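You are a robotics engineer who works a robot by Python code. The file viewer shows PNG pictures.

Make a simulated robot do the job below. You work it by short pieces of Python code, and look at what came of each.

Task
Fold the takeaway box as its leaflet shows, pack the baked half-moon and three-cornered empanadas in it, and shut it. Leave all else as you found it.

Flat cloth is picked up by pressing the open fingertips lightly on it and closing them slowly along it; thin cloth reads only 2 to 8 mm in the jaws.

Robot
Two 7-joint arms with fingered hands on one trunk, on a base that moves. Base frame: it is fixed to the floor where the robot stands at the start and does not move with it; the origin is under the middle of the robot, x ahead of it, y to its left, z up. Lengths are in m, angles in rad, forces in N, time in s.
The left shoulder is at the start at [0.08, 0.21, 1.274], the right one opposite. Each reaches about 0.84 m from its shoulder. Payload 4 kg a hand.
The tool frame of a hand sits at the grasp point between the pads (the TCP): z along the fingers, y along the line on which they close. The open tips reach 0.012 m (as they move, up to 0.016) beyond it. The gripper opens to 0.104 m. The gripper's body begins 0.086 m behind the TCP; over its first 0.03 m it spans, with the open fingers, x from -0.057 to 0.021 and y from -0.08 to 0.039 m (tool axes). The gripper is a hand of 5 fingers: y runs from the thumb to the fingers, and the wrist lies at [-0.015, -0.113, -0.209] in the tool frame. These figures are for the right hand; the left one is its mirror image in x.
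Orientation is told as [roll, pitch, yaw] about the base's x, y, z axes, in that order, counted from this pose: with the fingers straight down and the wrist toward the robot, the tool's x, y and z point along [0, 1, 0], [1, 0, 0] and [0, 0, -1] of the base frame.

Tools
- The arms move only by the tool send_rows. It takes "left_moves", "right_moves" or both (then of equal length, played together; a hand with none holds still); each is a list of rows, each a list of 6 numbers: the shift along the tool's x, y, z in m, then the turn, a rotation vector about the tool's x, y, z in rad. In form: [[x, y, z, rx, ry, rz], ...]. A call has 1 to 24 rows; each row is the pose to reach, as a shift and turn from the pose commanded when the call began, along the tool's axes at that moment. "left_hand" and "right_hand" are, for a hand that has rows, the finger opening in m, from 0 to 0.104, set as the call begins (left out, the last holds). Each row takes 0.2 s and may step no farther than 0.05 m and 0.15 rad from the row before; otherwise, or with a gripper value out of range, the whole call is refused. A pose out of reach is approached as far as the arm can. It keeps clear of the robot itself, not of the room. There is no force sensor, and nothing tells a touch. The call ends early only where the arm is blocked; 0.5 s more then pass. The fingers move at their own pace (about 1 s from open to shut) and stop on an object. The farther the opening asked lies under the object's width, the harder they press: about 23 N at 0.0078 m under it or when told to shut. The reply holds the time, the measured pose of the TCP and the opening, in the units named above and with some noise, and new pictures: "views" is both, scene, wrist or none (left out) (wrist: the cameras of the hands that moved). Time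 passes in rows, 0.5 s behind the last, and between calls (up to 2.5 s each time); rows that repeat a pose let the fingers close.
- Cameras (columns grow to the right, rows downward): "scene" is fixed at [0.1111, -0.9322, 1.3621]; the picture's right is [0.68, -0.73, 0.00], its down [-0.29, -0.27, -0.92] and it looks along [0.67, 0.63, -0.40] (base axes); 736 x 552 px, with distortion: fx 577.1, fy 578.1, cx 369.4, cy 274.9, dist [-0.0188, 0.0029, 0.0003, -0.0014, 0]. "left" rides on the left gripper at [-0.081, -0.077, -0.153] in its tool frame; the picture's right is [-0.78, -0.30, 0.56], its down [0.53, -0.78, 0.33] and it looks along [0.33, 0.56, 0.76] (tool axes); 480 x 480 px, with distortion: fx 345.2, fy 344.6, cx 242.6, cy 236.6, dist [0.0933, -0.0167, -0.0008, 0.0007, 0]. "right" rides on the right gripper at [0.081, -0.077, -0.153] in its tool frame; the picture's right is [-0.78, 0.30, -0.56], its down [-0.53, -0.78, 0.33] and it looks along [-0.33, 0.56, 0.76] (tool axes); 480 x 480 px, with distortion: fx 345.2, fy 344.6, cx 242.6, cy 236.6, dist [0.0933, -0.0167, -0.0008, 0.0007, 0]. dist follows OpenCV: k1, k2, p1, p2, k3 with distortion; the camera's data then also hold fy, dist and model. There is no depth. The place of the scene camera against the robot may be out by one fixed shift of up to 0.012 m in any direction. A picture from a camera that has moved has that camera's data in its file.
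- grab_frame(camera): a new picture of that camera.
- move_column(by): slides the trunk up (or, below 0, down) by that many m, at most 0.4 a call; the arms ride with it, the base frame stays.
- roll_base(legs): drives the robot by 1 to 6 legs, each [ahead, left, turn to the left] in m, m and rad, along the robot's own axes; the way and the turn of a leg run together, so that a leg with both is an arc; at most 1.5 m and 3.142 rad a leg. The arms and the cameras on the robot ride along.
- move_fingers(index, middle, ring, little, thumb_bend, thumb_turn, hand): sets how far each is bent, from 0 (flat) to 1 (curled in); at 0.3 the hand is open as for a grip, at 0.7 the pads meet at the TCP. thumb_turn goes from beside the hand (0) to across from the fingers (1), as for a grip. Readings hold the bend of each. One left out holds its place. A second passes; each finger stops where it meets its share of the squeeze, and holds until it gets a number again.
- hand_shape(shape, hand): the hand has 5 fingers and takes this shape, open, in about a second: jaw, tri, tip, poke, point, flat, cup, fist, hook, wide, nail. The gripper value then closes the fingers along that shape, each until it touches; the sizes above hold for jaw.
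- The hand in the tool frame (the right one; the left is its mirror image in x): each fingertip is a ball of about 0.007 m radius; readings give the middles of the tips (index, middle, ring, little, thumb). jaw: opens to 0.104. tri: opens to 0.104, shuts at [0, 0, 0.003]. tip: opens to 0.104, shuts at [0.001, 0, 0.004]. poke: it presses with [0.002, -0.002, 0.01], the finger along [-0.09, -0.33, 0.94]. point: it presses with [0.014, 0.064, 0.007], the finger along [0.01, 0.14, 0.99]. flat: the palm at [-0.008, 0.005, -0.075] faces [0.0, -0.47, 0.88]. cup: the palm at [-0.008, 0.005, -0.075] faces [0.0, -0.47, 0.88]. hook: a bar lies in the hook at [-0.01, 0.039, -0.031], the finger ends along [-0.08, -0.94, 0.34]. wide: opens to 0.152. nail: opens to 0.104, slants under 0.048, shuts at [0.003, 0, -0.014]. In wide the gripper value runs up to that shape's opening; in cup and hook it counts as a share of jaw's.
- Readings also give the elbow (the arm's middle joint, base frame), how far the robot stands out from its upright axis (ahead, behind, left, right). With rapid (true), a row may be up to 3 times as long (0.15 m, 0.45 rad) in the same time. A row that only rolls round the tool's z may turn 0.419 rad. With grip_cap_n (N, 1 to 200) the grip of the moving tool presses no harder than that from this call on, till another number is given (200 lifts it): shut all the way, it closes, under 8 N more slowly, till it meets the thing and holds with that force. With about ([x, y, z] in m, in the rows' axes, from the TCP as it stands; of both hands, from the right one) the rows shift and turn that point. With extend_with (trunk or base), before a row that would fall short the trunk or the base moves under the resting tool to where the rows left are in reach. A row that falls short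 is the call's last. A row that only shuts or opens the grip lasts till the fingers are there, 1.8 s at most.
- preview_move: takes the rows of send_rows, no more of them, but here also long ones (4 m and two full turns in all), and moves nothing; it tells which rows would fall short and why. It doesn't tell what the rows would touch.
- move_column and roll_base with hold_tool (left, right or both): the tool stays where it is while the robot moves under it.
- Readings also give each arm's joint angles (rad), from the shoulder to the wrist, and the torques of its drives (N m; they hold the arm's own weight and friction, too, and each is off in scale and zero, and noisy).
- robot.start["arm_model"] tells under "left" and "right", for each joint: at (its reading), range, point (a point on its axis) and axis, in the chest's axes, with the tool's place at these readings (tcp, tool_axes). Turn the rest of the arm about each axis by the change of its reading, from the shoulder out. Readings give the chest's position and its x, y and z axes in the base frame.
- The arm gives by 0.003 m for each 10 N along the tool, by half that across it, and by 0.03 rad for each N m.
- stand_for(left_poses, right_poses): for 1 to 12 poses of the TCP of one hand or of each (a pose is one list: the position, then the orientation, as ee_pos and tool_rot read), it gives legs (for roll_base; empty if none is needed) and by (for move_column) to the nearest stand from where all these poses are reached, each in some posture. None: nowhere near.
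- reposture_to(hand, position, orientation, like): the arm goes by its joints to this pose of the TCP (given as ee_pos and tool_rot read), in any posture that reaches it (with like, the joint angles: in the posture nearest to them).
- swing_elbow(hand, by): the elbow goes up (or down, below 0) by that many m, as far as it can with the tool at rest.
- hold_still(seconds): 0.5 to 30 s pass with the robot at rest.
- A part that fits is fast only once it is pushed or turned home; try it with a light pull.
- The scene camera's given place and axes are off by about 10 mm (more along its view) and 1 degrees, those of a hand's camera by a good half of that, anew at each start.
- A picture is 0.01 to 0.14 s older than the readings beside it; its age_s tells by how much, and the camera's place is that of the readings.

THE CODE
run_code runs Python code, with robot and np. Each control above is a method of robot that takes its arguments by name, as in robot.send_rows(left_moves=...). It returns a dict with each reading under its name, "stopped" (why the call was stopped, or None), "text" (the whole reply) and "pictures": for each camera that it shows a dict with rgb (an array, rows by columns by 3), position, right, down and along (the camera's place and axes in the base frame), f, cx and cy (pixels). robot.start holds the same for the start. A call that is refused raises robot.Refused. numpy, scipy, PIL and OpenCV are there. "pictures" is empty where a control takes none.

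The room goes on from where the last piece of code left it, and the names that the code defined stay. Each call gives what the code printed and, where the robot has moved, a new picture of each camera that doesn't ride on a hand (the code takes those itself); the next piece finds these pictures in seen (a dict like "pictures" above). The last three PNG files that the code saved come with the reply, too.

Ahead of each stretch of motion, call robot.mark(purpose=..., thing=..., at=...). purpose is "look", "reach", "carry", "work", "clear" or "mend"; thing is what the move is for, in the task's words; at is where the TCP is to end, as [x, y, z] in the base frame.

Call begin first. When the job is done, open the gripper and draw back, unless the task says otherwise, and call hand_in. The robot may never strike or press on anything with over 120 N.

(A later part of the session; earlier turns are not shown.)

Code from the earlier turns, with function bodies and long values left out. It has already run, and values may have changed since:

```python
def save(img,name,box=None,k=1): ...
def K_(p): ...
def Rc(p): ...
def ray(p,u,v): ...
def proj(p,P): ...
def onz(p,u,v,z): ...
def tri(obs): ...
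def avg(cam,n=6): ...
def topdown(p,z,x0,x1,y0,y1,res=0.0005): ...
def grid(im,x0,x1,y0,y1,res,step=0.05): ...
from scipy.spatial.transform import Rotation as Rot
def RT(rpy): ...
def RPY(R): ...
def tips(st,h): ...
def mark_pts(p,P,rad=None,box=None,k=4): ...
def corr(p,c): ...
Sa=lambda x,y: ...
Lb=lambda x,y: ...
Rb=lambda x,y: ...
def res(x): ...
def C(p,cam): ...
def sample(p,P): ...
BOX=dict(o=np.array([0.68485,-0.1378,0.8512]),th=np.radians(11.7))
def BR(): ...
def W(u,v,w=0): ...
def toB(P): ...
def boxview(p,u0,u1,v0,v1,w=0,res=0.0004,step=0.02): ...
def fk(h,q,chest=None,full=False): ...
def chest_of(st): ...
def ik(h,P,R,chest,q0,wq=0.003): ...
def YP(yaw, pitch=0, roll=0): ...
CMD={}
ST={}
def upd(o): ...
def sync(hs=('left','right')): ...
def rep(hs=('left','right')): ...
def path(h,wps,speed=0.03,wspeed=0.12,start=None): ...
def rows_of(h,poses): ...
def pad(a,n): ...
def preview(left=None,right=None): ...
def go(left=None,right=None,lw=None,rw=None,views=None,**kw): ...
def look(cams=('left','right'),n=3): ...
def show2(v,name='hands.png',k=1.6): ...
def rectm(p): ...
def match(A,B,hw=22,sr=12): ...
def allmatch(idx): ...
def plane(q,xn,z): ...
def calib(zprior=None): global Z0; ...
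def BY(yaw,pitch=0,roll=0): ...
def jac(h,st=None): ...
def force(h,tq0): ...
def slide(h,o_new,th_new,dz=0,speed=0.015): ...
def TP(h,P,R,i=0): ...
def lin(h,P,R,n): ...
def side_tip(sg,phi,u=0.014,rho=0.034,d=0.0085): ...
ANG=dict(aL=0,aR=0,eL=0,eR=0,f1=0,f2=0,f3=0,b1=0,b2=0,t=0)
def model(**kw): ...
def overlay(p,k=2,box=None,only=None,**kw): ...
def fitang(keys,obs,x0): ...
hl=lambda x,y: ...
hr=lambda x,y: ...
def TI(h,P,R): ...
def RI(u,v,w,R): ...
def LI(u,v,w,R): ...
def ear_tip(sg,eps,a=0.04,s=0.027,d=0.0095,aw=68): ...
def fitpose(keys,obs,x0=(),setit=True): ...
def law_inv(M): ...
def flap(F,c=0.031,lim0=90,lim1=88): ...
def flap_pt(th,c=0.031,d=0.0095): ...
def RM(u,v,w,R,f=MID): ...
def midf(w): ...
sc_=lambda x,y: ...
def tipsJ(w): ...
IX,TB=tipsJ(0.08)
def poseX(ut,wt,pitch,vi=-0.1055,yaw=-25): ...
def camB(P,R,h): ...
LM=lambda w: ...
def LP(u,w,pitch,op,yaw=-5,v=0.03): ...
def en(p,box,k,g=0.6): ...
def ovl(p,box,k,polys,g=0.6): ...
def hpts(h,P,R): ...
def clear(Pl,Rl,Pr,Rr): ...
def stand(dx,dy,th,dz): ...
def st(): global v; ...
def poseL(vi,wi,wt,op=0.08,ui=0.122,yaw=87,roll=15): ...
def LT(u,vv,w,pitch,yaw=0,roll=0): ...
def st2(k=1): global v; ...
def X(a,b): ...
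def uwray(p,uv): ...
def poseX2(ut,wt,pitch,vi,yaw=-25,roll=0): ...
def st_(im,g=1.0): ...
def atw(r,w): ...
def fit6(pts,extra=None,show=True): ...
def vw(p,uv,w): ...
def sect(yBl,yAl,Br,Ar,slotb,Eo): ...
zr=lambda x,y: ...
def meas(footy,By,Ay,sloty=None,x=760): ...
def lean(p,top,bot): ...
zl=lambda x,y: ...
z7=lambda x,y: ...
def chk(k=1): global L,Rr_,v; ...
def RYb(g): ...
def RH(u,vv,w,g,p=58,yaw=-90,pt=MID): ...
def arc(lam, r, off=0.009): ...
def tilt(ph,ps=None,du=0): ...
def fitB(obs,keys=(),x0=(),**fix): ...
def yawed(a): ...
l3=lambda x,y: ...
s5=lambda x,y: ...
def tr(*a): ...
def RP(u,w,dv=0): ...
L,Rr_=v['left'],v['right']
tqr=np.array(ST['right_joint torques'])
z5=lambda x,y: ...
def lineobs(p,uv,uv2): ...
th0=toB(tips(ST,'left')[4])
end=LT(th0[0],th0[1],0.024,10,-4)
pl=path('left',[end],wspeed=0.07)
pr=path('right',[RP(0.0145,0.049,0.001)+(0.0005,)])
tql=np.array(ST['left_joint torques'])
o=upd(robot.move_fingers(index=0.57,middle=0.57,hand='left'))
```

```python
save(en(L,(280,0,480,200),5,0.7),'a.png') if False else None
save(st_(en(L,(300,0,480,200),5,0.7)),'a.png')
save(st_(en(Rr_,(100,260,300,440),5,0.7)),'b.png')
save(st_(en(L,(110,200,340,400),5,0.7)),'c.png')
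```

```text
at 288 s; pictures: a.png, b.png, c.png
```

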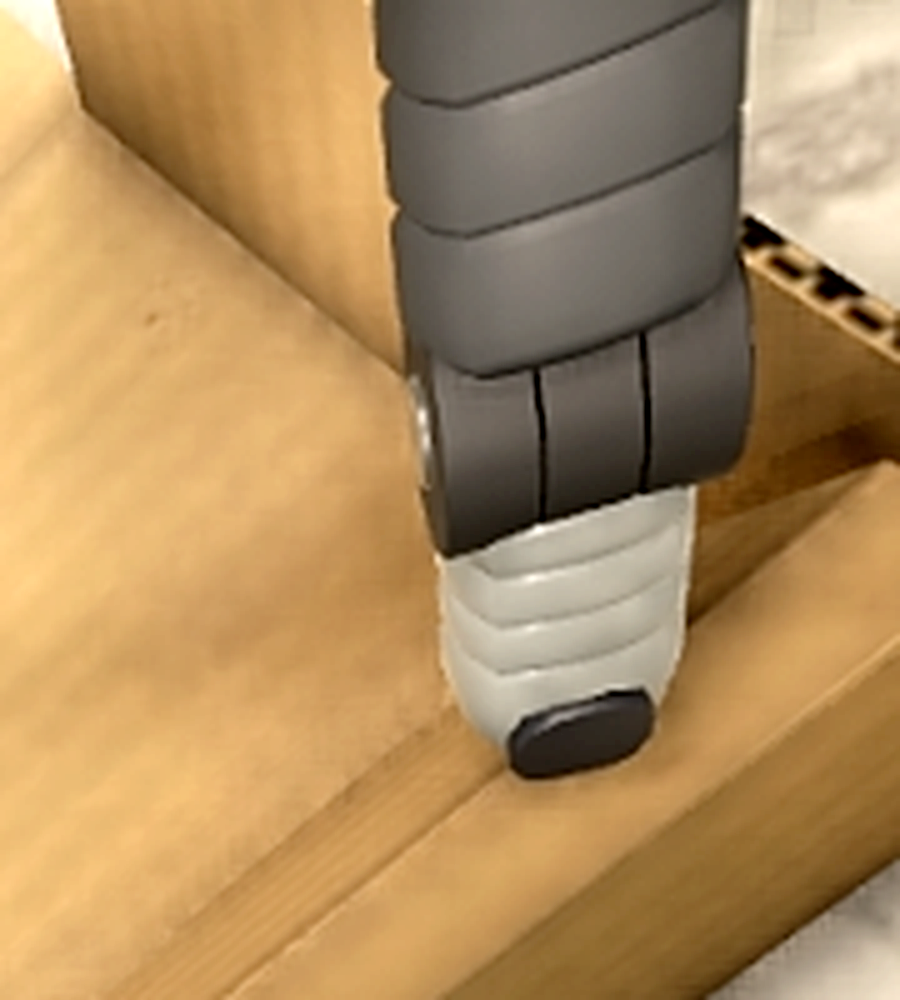

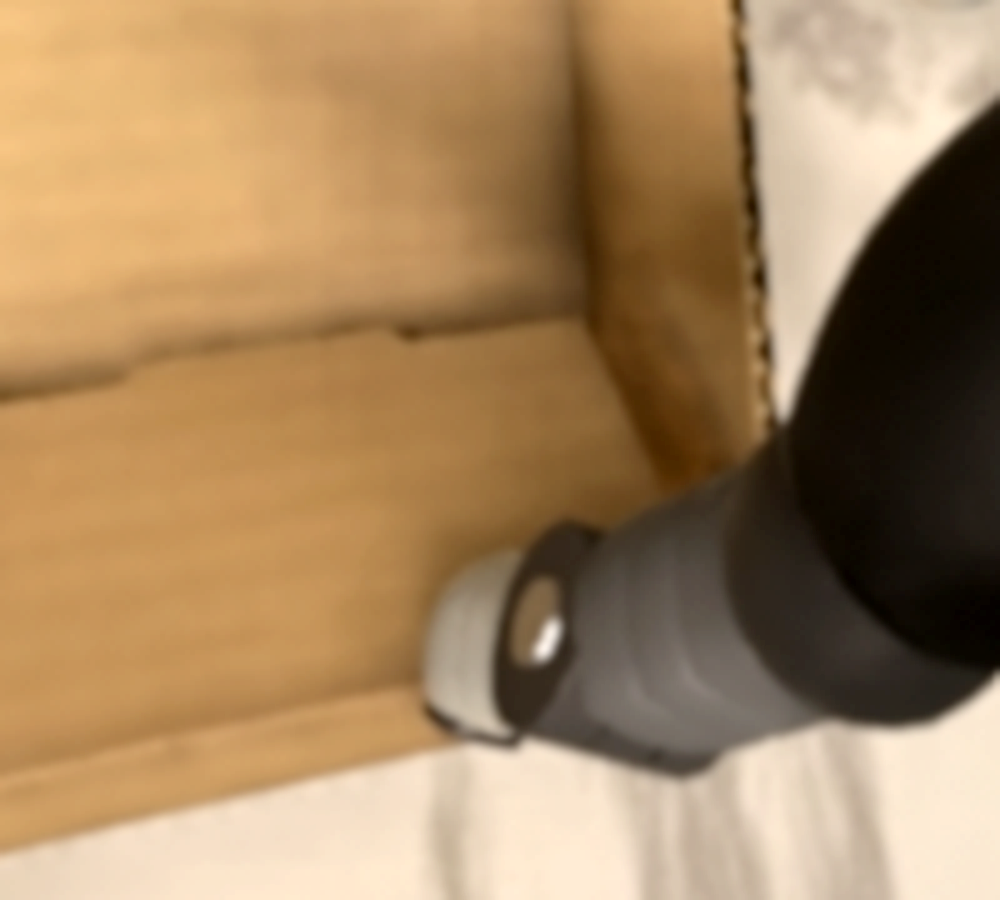

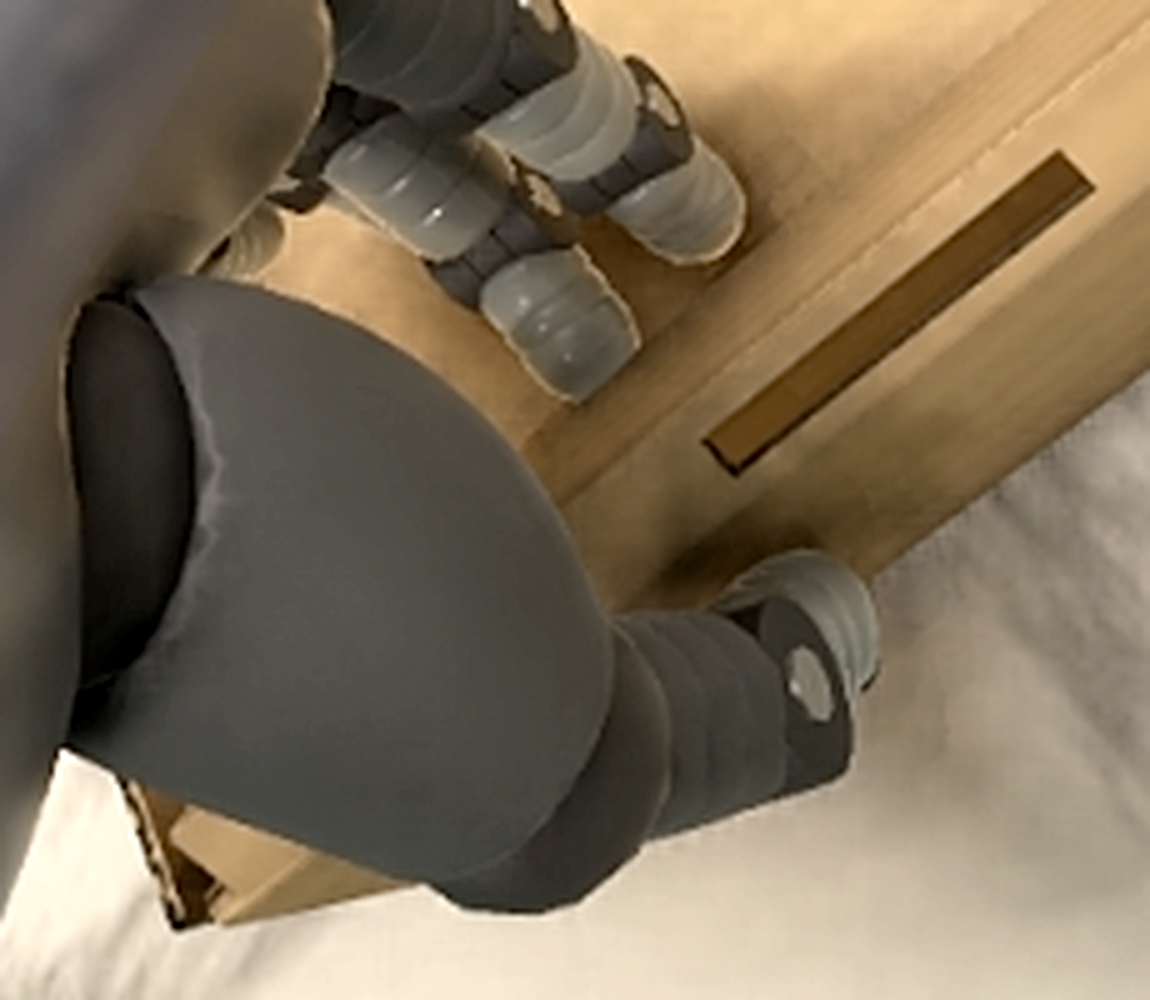

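```python
cc=lambda x,y:(110+x/5-.5,200+y/5-.5);aa=lambda x,y:(300+x/5-.5,y/5-.5);bb=lambda x,y:(100+x/5-.5,260+y/5-.5);dd=lambda x,y:(x/5-.5,330+y/5-.5)
fitpose(['aL','aR','b1'],[(L,'lid',3,hl(92,121)),(L,'base',2,aa(83,108)),(L,'wallL',1,cc(178,930)),(Rr_,'base',2,hr(1100,256)),(Rr_,'wallR',2,hr(1146,220))],x0=(82,82,4))
import inspect
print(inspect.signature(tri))
def tri2(a,b):
    o1,d1=ray(C(L,'left'),*a);o2,d2=ray(C(Rr_,'right'),*b)
    t=np.linalg.lstsq(np.c_[d1,-d2],o2-o1,rcond=None)[0];p1=o1+t[0]*d1;p2=o2+t[1]*d2
    return toB((p1+p2)/2).round(4),round(np.linalg.norm(p1-p2),4)
print(tri2(cc(1060,152),dd(435,480)),tri2(cc(1097,188),dd(437,503)))
for w in (0.001,0.004,0.008): print(w,vw(Rr_,bb(135,368),w).round(4),vw(Rr_,bb(390,328),w).round(4),vw(Rr_,bb(585,318),w+.003).round(4), 'L foot',vw(L,aa(330,795),w).round(4))
for w in (0.048,0.052,0.056): print(w,'B',vw(Rr_,dd(600,398),w).round(4),vw(L,aa(400,860),w).round(4),'A',vw(Rr_,dd(600,478),w).round(4),vw(L,aa(600,868),w).round(4))
print('front foot',vw(L,cc(1000,480),0).round(4),vw(L,aa(820,925),0).round(4))
print(toB(tips(ST,'left')).round(4),toB(tips(ST,'right')).round(4))
```

```text
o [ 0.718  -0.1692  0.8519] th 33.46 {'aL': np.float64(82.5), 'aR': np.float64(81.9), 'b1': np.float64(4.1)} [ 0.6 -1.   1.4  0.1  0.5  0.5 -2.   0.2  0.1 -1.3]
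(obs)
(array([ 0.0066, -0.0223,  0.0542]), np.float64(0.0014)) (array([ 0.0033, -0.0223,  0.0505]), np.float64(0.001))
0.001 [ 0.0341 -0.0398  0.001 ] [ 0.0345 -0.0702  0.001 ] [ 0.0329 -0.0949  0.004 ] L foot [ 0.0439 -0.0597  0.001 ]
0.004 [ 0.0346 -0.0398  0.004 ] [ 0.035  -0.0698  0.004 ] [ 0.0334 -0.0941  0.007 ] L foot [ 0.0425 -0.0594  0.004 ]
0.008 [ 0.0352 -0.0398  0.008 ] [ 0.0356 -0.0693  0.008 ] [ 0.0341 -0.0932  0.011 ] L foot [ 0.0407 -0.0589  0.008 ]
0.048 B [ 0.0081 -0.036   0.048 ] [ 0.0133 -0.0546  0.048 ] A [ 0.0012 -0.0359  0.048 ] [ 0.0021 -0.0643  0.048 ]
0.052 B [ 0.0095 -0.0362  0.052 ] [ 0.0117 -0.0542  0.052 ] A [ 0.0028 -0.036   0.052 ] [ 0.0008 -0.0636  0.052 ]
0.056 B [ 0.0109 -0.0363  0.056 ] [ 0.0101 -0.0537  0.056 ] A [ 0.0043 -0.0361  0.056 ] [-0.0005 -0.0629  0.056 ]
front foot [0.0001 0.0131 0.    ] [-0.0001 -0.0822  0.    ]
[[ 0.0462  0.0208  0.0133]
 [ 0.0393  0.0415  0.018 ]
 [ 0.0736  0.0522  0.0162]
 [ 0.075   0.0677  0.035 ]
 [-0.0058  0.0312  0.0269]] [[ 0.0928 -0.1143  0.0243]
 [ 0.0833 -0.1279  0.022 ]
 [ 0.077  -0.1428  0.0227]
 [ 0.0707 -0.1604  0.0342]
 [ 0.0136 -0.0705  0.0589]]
at 288 s; pictures: none, as the robot has not moved
```

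```python
P0,Rc0=CMD['right'];th=P0+Rc0@TB
print('thumb cmd',toB(th).round(4),TB,ST['right_fingertips'][4])
Rn=Rot.from_euler('z',5.0,degrees=True).as_matrix()@Rc0
robot.mark(purpose='mend',thing='right side wall of the takeaway box',at=(th-Rn@TB).tolist())
Rm=Rot.from_euler('z',2.5,degrees=True).as_matrix()@Rc0
go(right=[(th-Rm@TB,Rm),(th-Rn@TB,Rn)])
chk()
```

```text
thumb cmd [ 0.0145 -0.0739  0.049 ] [ 0.     -0.0468  0.0025] [0.0005, -0.05, 0.0035]
L [[0.045, 0.0197, 0.0148], [0.0397, 0.0418, 0.0181], [0.0737, 0.0521, 0.0159], [0.0751, 0.0676, 0.0347], [-0.0058, 0.0312, 0.0269]] 0.0395 [0.47, 0.56, 0.32, 0.33, 0.55, 0.99]
R [[0.0968, -0.1078, 0.0254], [0.0885, -0.1221, 0.0231], [0.0835, -0.1376, 0.0238], [0.0787, -0.1556, 0.0352], [0.0141, -0.071, 0.06]]
F [-6.  -3.8 20.5] [-0.3  0.4 -3.4]
at 289 s; pictures: scene, hands.png, d.png
```

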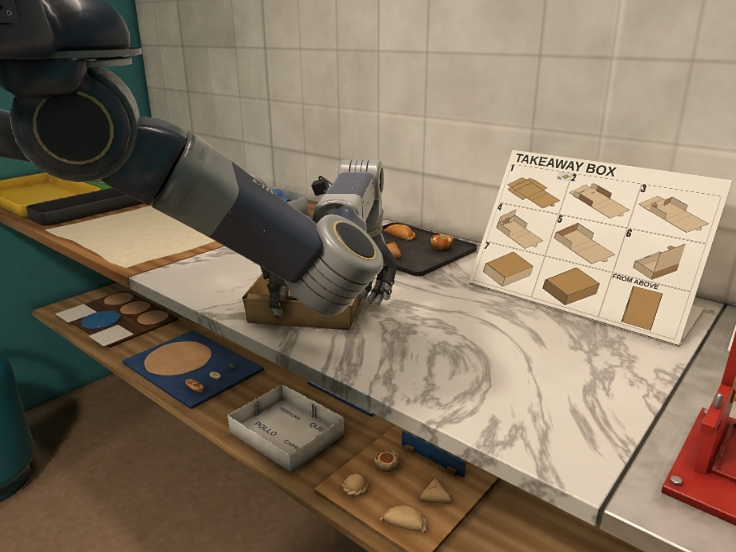

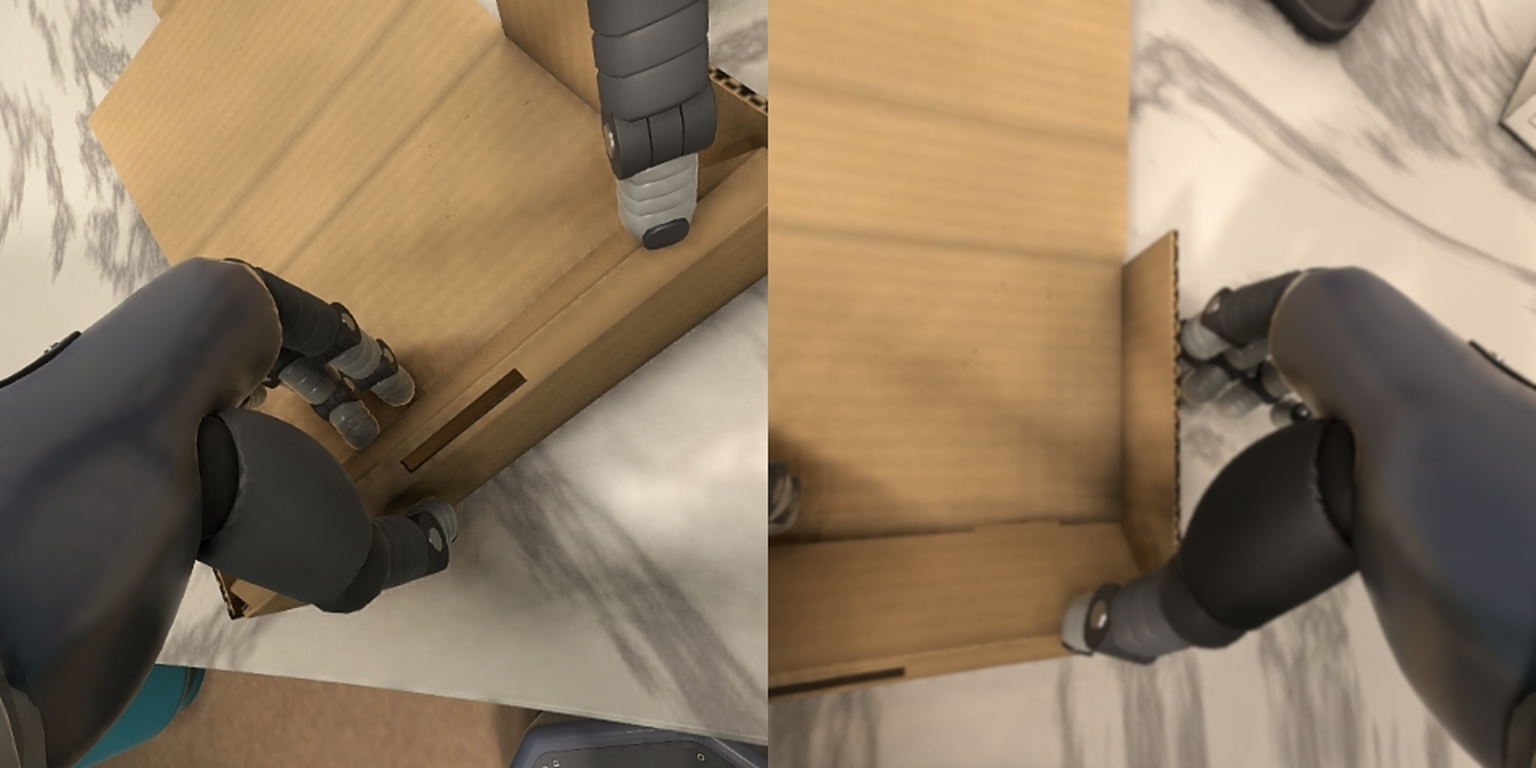

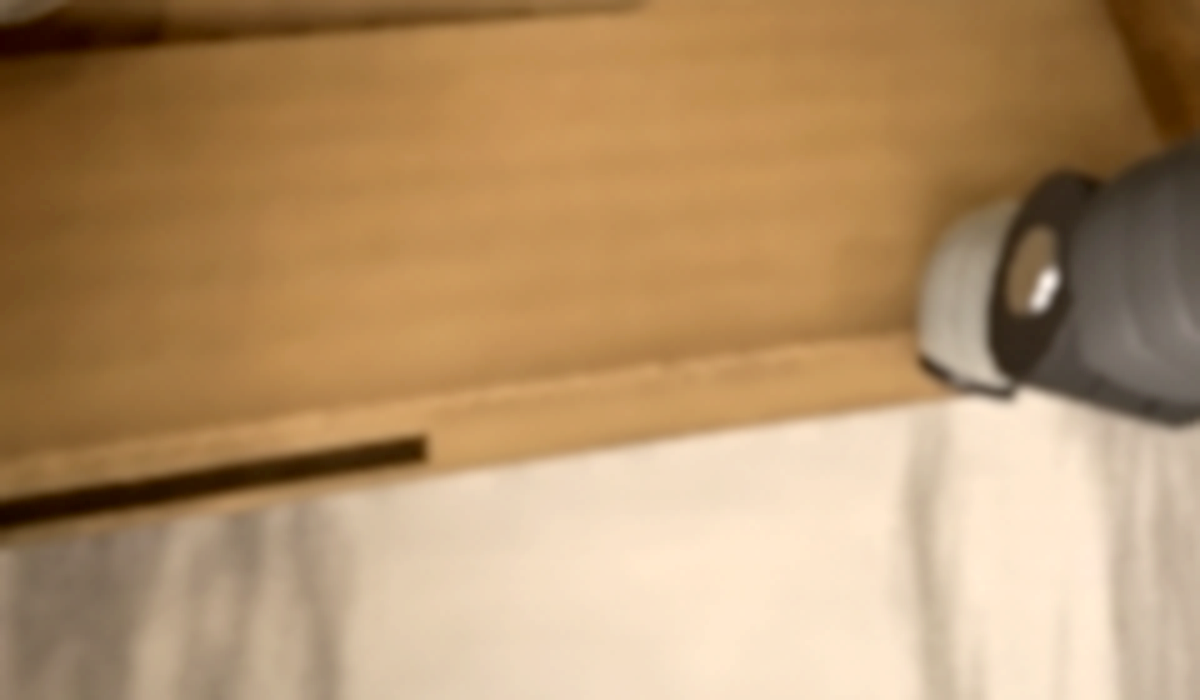

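```python
P0,Rl=CMD['left'];print(toB(P0))
Pn=P0+np.array([0,0,0.008])
robot.mark(purpose='mend',thing='inner front wall of the takeaway box',at=Pn.tolist())
go(left=[(P0+[0,0,0.004],Rl),(Pn,Rl)])
o=upd(robot.move_fingers(index=0.59,middle=0.59,thumb_bend=0.58,hand='left'))
chk()
```

```text
[0.0135 0.0331 0.0242]
L [[0.0297, 0.025, 0.0252], [0.0389, 0.0436, 0.0224], [0.069, 0.054, 0.0222], [0.0705, 0.0695, 0.0411], [-0.0168, 0.0342, 0.0345]] 0.0329 [0.58, 0.52, 0.32, 0.33, 0.52, 1.0]
R [[0.0962, -0.1072, 0.0248], [0.088, -0.1216, 0.0224], [0.083, -0.1371, 0.0231], [0.0783, -0.1551, 0.0345], [0.015, -0.0718, 0.0593]]
F [-7.8 -2.4 17.4] [-7.8 -1.3 -4.6]
at 291 s; pictures: scene, hands.png, d.png
```

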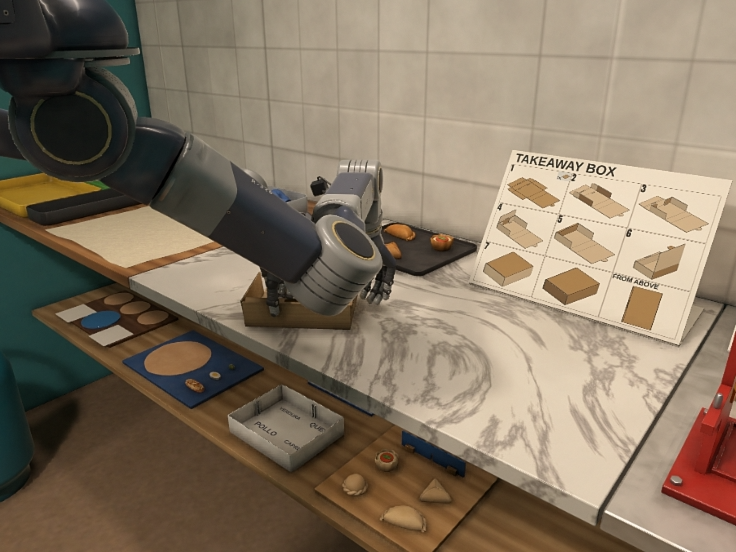

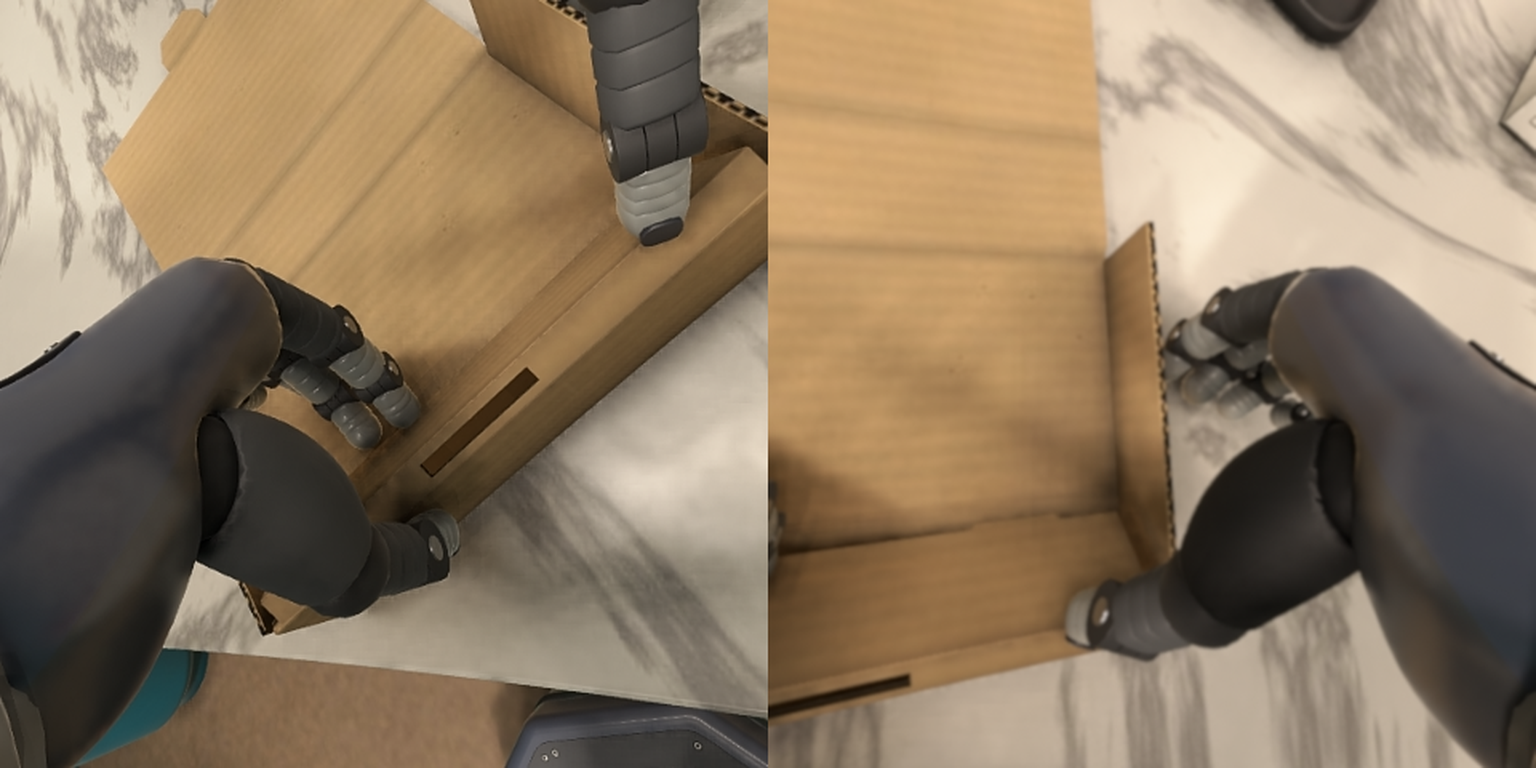

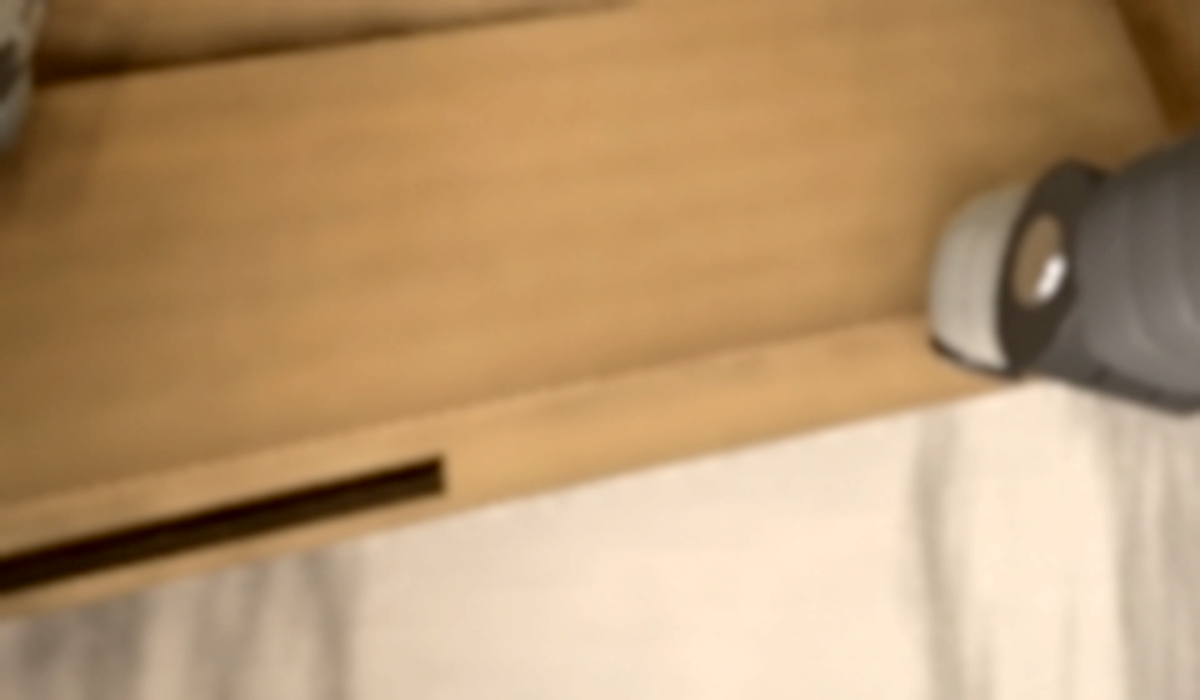

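```python
save(st_(en(L,(280,0,480,200),5,0.7)),'a.png')
save(st_(en(Rr_,(100,260,300,440),5,0.7)),'b.png')
save(st_(en(L,(130,200,360,410),5,0.7)),'c.png')
rep()
```

```text
left pos [ 0.7074 -0.1361  0.885 ] box [0.0094 0.0335 0.0331] err mm [-3.6 -1.9  0.9] rot err [-0.006  0.002 -0.002] w 0.0329 
   bend [0.58, 0.52, 0.32, 0.33, 0.52, 1.0] q [-0.258, 1.199, -1.602, 1.052, 0.78, -1.365, 1.637] tq [0.91, 14.3, 3.79, 0.43, -1.19, 0.03, 0.05]
right pos [ 0.8158 -0.2165  0.8962] box [ 0.0555 -0.0934  0.0443] err mm [0.3 2.3 9. ] rot err [0.009 0.018 0.01 ] w 0.081 
   bend [0.39, 0.39, 0.39, 0.4, 0.39, 0.99] q [0.77, 0.963, -1.234, 1.216, 0.862, -1.319, 0.565] tq [-1.09, 8.16, 1.14, -0.1, -1.28, 1.43, -0.19]
at 291 s; pictures: a.png, b.png, c.png
```

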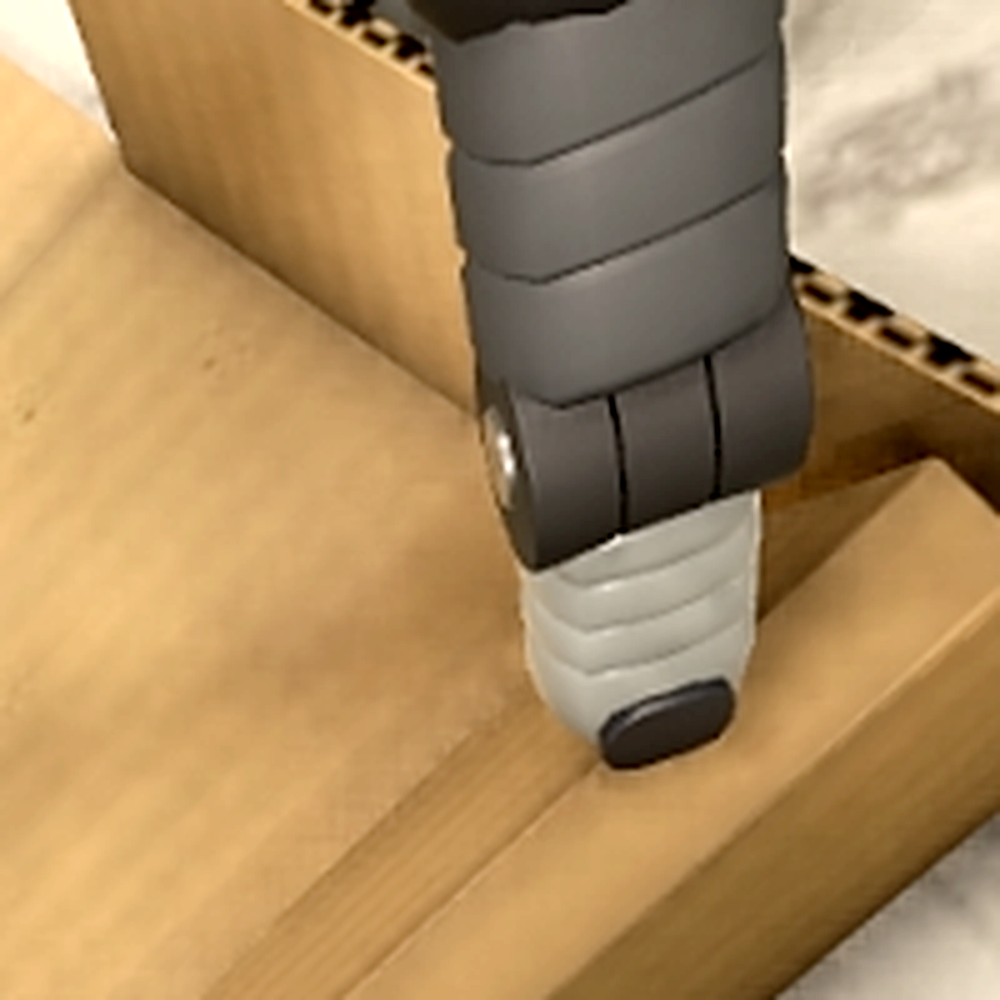

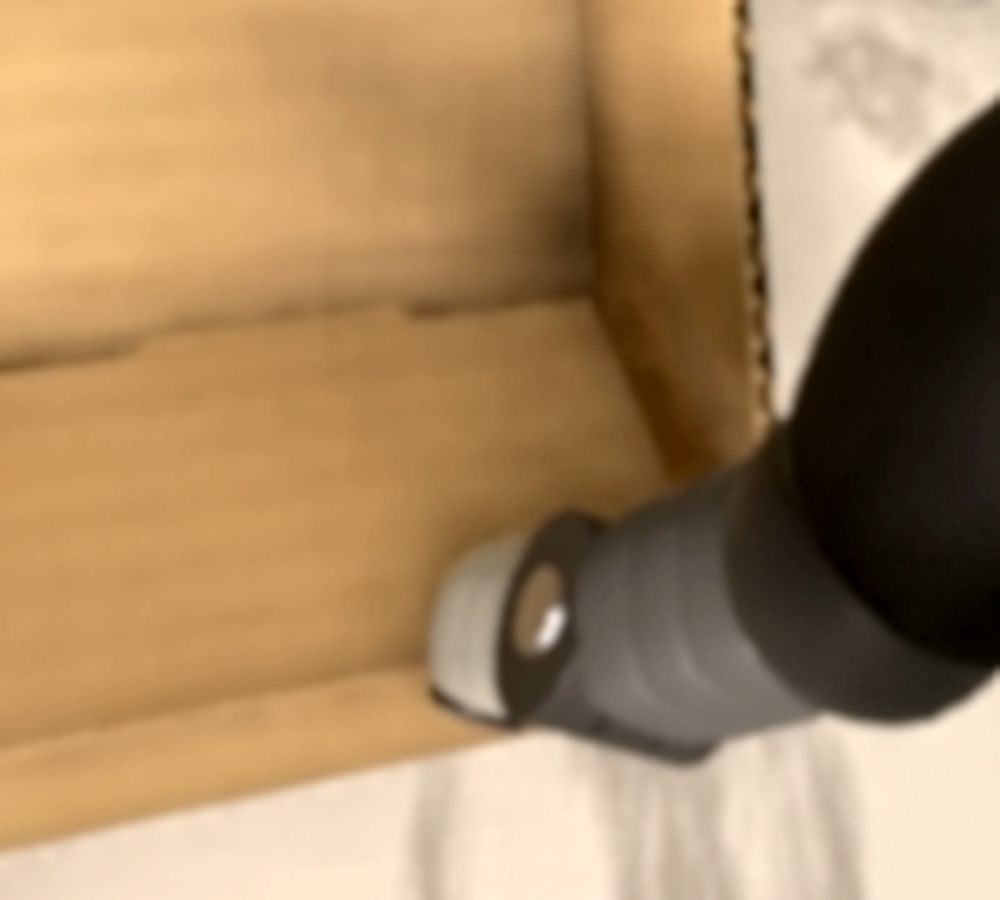

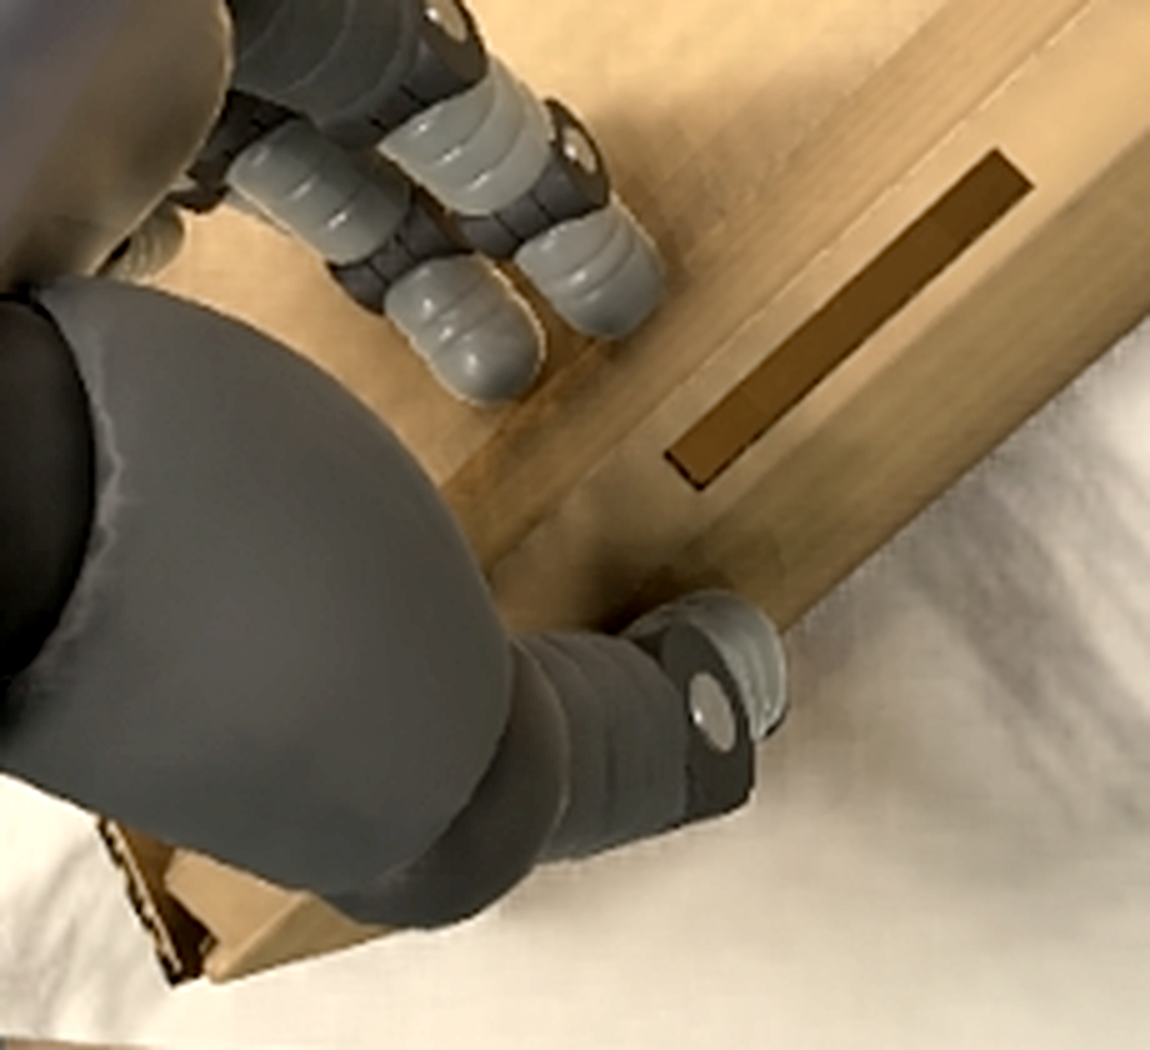

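```python
cc=lambda x,y:(130+x/5-.5,200+y/5-.5);aa=lambda x,y:(280+x/5-.5,y/5-.5)
fitpose(['aL','aR','b1'],[(L,'lid',3,hl(104,169)),(L,'base',2,aa(128,172)),(L,'wallL',1,cc(175,985)),(Rr_,'base',2,hr(1106,259)),(Rr_,'wallR',2,hr(1151,223))],x0=(82,82,4))
print(tri2(cc(998,150),dd(443,455)),tri2(cc(1035,186),dd(445,492)))
for w in (0.001,0.008,0.016): print(w,vw(Rr_,bb(143,340),w).round(4),vw(Rr_,bb(398,305),w).round(4),vw(Rr_,bb(590,297),w+.003).round(4), 'L foot',vw(L,aa(400,790),w).round(4),vw(L,cc(470,465),w).round(4))
for w in (0.048,0.052,0.056): print(w,'B',vw(Rr_,dd(600,378),w).round(4),vw(L,aa(480,872),w).round(4),'A',vw(Rr_,dd(600,480),w).round(4),vw(L,aa(700,860),w).round(4))
print('front foot',vw(L,cc(1000,445),0).round(4),vw(L,aa(930,880),0).round(4))
print(toB(tips(ST,'left')).round(4),toB(tips(ST,'right')).round(4))
```

```text
o [ 0.7121 -0.174   0.8519] th 37.17 {'aL': np.float64(87.5), 'aR': np.float64(85.1), 'b1': np.float64(-0.3)} [ 0.2 -0.3 -0.   1.2  0.1  0.1  0.8  0.3  0.1 -0.9]
(array([ 0.0076, -0.0232,  0.0548]), np.float64(0.0022)) (array([ 0.0037, -0.0232,  0.0524]), np.float64(0.0023))
0.001 [ 0.0368 -0.0385  0.001 ] [ 0.0375 -0.0691  0.001 ] [ 0.0363 -0.0936  0.004 ] L foot [ 0.0476 -0.0615  0.001 ] [0.0442 0.0604 0.001 ]
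0.008 [ 0.0378 -0.0385  0.008 ] [ 0.0385 -0.0682  0.008 ] [ 0.0373 -0.0919  0.011 ] L foot [ 0.0444 -0.0606  0.008 ] [0.0411 0.0571 0.008 ]
0.016 [ 0.039  -0.0385  0.016 ] [ 0.0396 -0.0671  0.016 ] [ 0.0385 -0.0899  0.019 ] L foot [ 0.0407 -0.0595  0.016 ] [0.0375 0.0533 0.016 ]
0.048 B [ 0.0091 -0.0344  0.048 ] [ 0.0148 -0.0545  0.048 ] A [ 0.0003 -0.0344  0.048 ] [ 0.0027 -0.066   0.048 ]
0.052 B [ 0.0104 -0.0345  0.052 ] [ 0.0133 -0.054   0.052 ] A [ 0.0018 -0.0345  0.052 ] [ 0.0015 -0.0652  0.052 ]
0.056 B [ 0.0117 -0.0346  0.056 ] [ 0.0117 -0.0535  0.056 ] A [ 0.0033 -0.0346  0.056 ] [ 0.0002 -0.0644  0.056 ]
front foot [0.0004 0.0024 0.    ] [ 0.0008 -0.087   0.    ]
[[ 0.0388  0.0232  0.0252]
 [ 0.0492  0.0412  0.0224]
 [ 0.0799  0.0497  0.0222]
 [ 0.0825  0.065   0.0411]
 [-0.0069  0.0355  0.0345]] [[ 0.0966 -0.113   0.0248]
 [ 0.0875 -0.1268  0.0224]
 [ 0.0815 -0.1419  0.0231]
 [ 0.0756 -0.1596  0.0345]
 [ 0.0179 -0.0724  0.0593]]
at 291 s; pictures: none, as the robot has not moved
```

```python
o=upd(robot.hold_still(seconds=0.5));rep();chk();print(tql,tqr)
```

```text
left pos [ 0.7073 -0.1356  0.8846] box [0.0194 0.0335 0.0327] err mm [-3.7 -1.4  0.5] rot err [-0.006 -0.     0.001] w 0.0317 
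   bend [0.58, 0.59, 0.32, 0.33, 0.52, 1.0] q [-0.258, 1.199, -1.604, 1.052, 0.78, -1.365, 1.637] tq [0.65, 14.76, 4.0, 0.23, -1.24, 0.27, 0.07]
right pos [ 0.8162 -0.2163  0.8961] box [ 0.0574 -0.0966  0.0442] err mm [0.7 2.5 8.9] rot err [0.009 0.018 0.01 ] w 0.0803 
   bend [0.39, 0.39, 0.39, 0.4, 0.4, 0.99] q [0.77, 0.963, -1.234, 1.215, 0.862, -1.318, 0.564] tq [-0.75, 7.5, 0.91, 0.41, -1.3, 1.34, -0.17]
L [[0.0399, 0.023, 0.0245], [0.0416, 0.0407, 0.0248], [0.0801, 0.0503, 0.0219], [0.0826, 0.0656, 0.0408], [-0.005, 0.0357, 0.0339]] 0.0317 [0.58, 0.59, 0.32, 0.33, 0.52, 1.0]
R [[0.0971, -0.1131, 0.0247], [0.0879, -0.1269, 0.0223], [0.082, -0.142, 0.023], [0.0761, -0.1597, 0.0344], [0.0184, -0.0725, 0.0592]]
F [-7.3 -2.4 17.8] [-8.6 -0.6 -4.7]
[-1.53  9.21  2.85  1.45  0.98 -0.41 -0.09] [-0.13 11.7   4.43  4.16 -0.33  0.54 -0.01]
at 292 s; pictures: scene, hands.png, d.png
```

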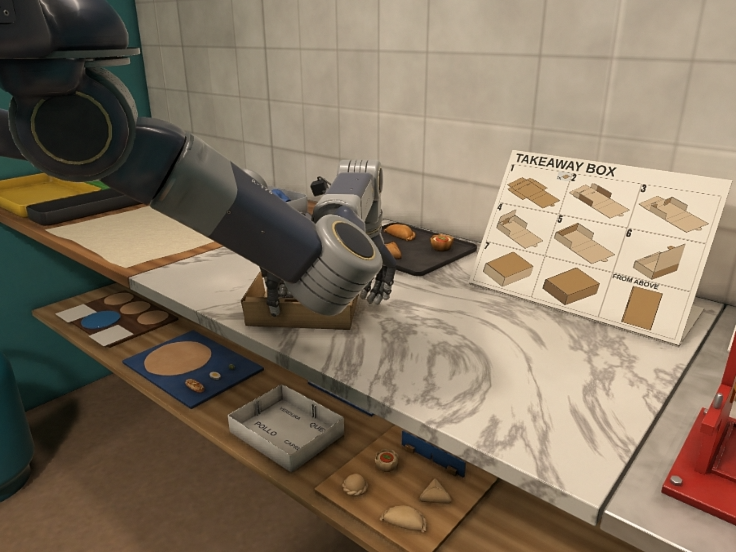

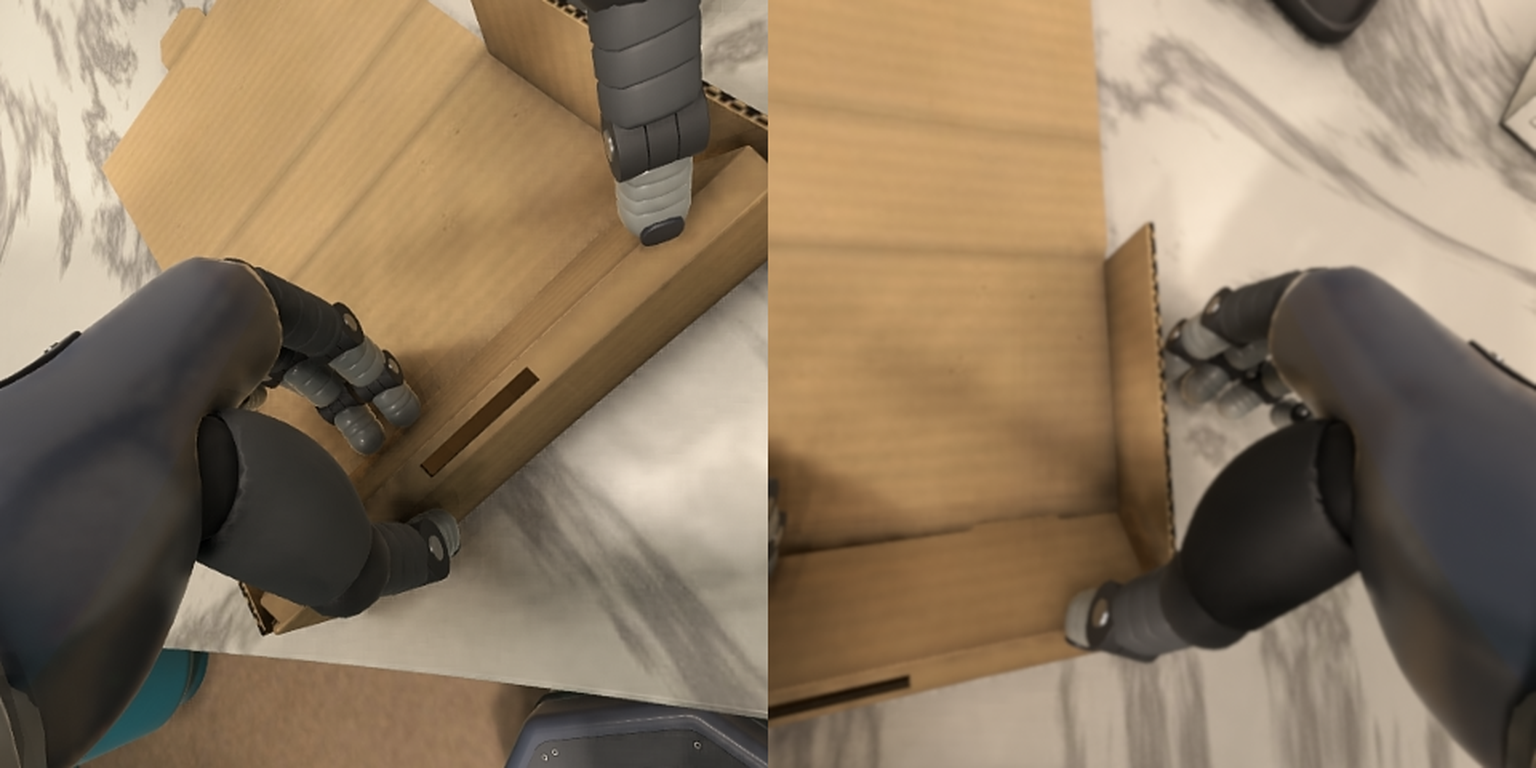

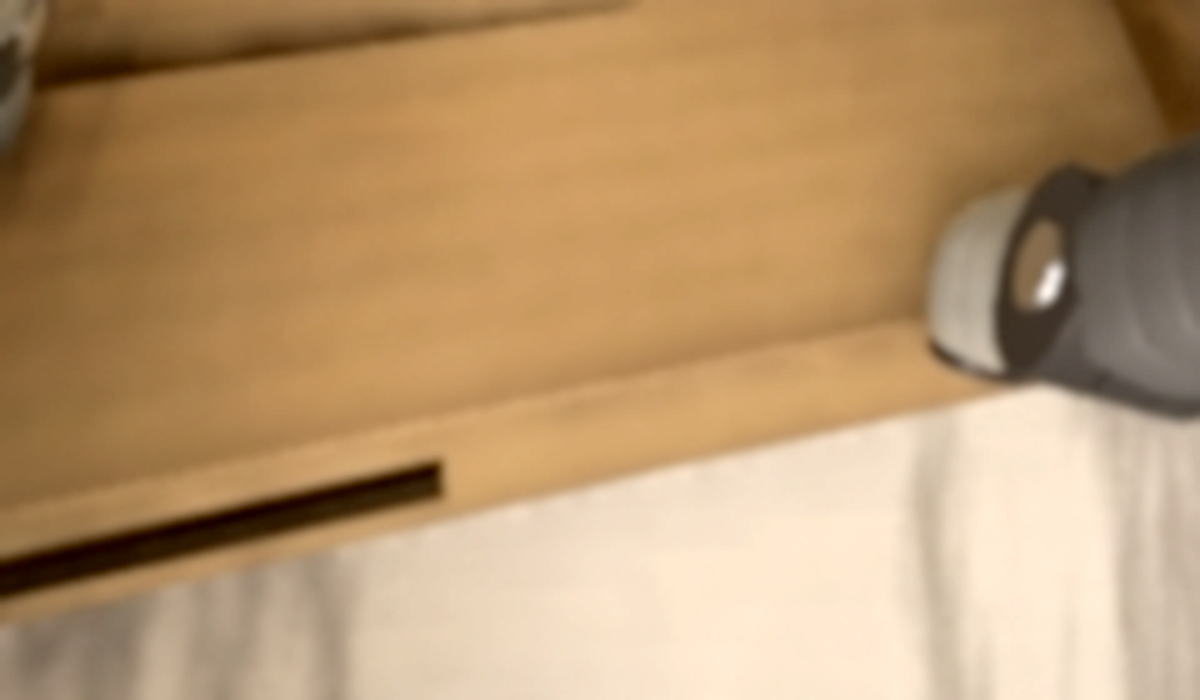

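```python
P0,Rl=CMD['left'];print(toB(P0))
Rn=BY(-6,10);Pn=W(0.0125,0.034,0.028)
robot.mark(purpose='mend',thing='inner front wall of the takeaway box',at=Pn.tolist())
go(left=path('left',[(Pn,Rn,0.0025)]))
chk()
```

```text
[0.0232 0.0324 0.0322]
L [[0.0323, 0.0246, 0.022], [0.0348, 0.042, 0.0235], [0.0726, 0.0542, 0.0207], [0.0736, 0.0696, 0.0396], [-0.0058, 0.0319, 0.0321]] 0.0249 [0.59, 0.59, 0.32, 0.33, 0.6, 1.0]
R [[0.0963, -0.113, 0.0244], [0.0871, -0.1268, 0.022], [0.0812, -0.1419, 0.0227], [0.0753, -0.1596, 0.0341], [0.0163, -0.0721, 0.0585]]
F [-6.2 -2.2 16.8] [-2.5  1.9 -2. ]
at 293 s; pictures: scene, hands.png, d.png
```

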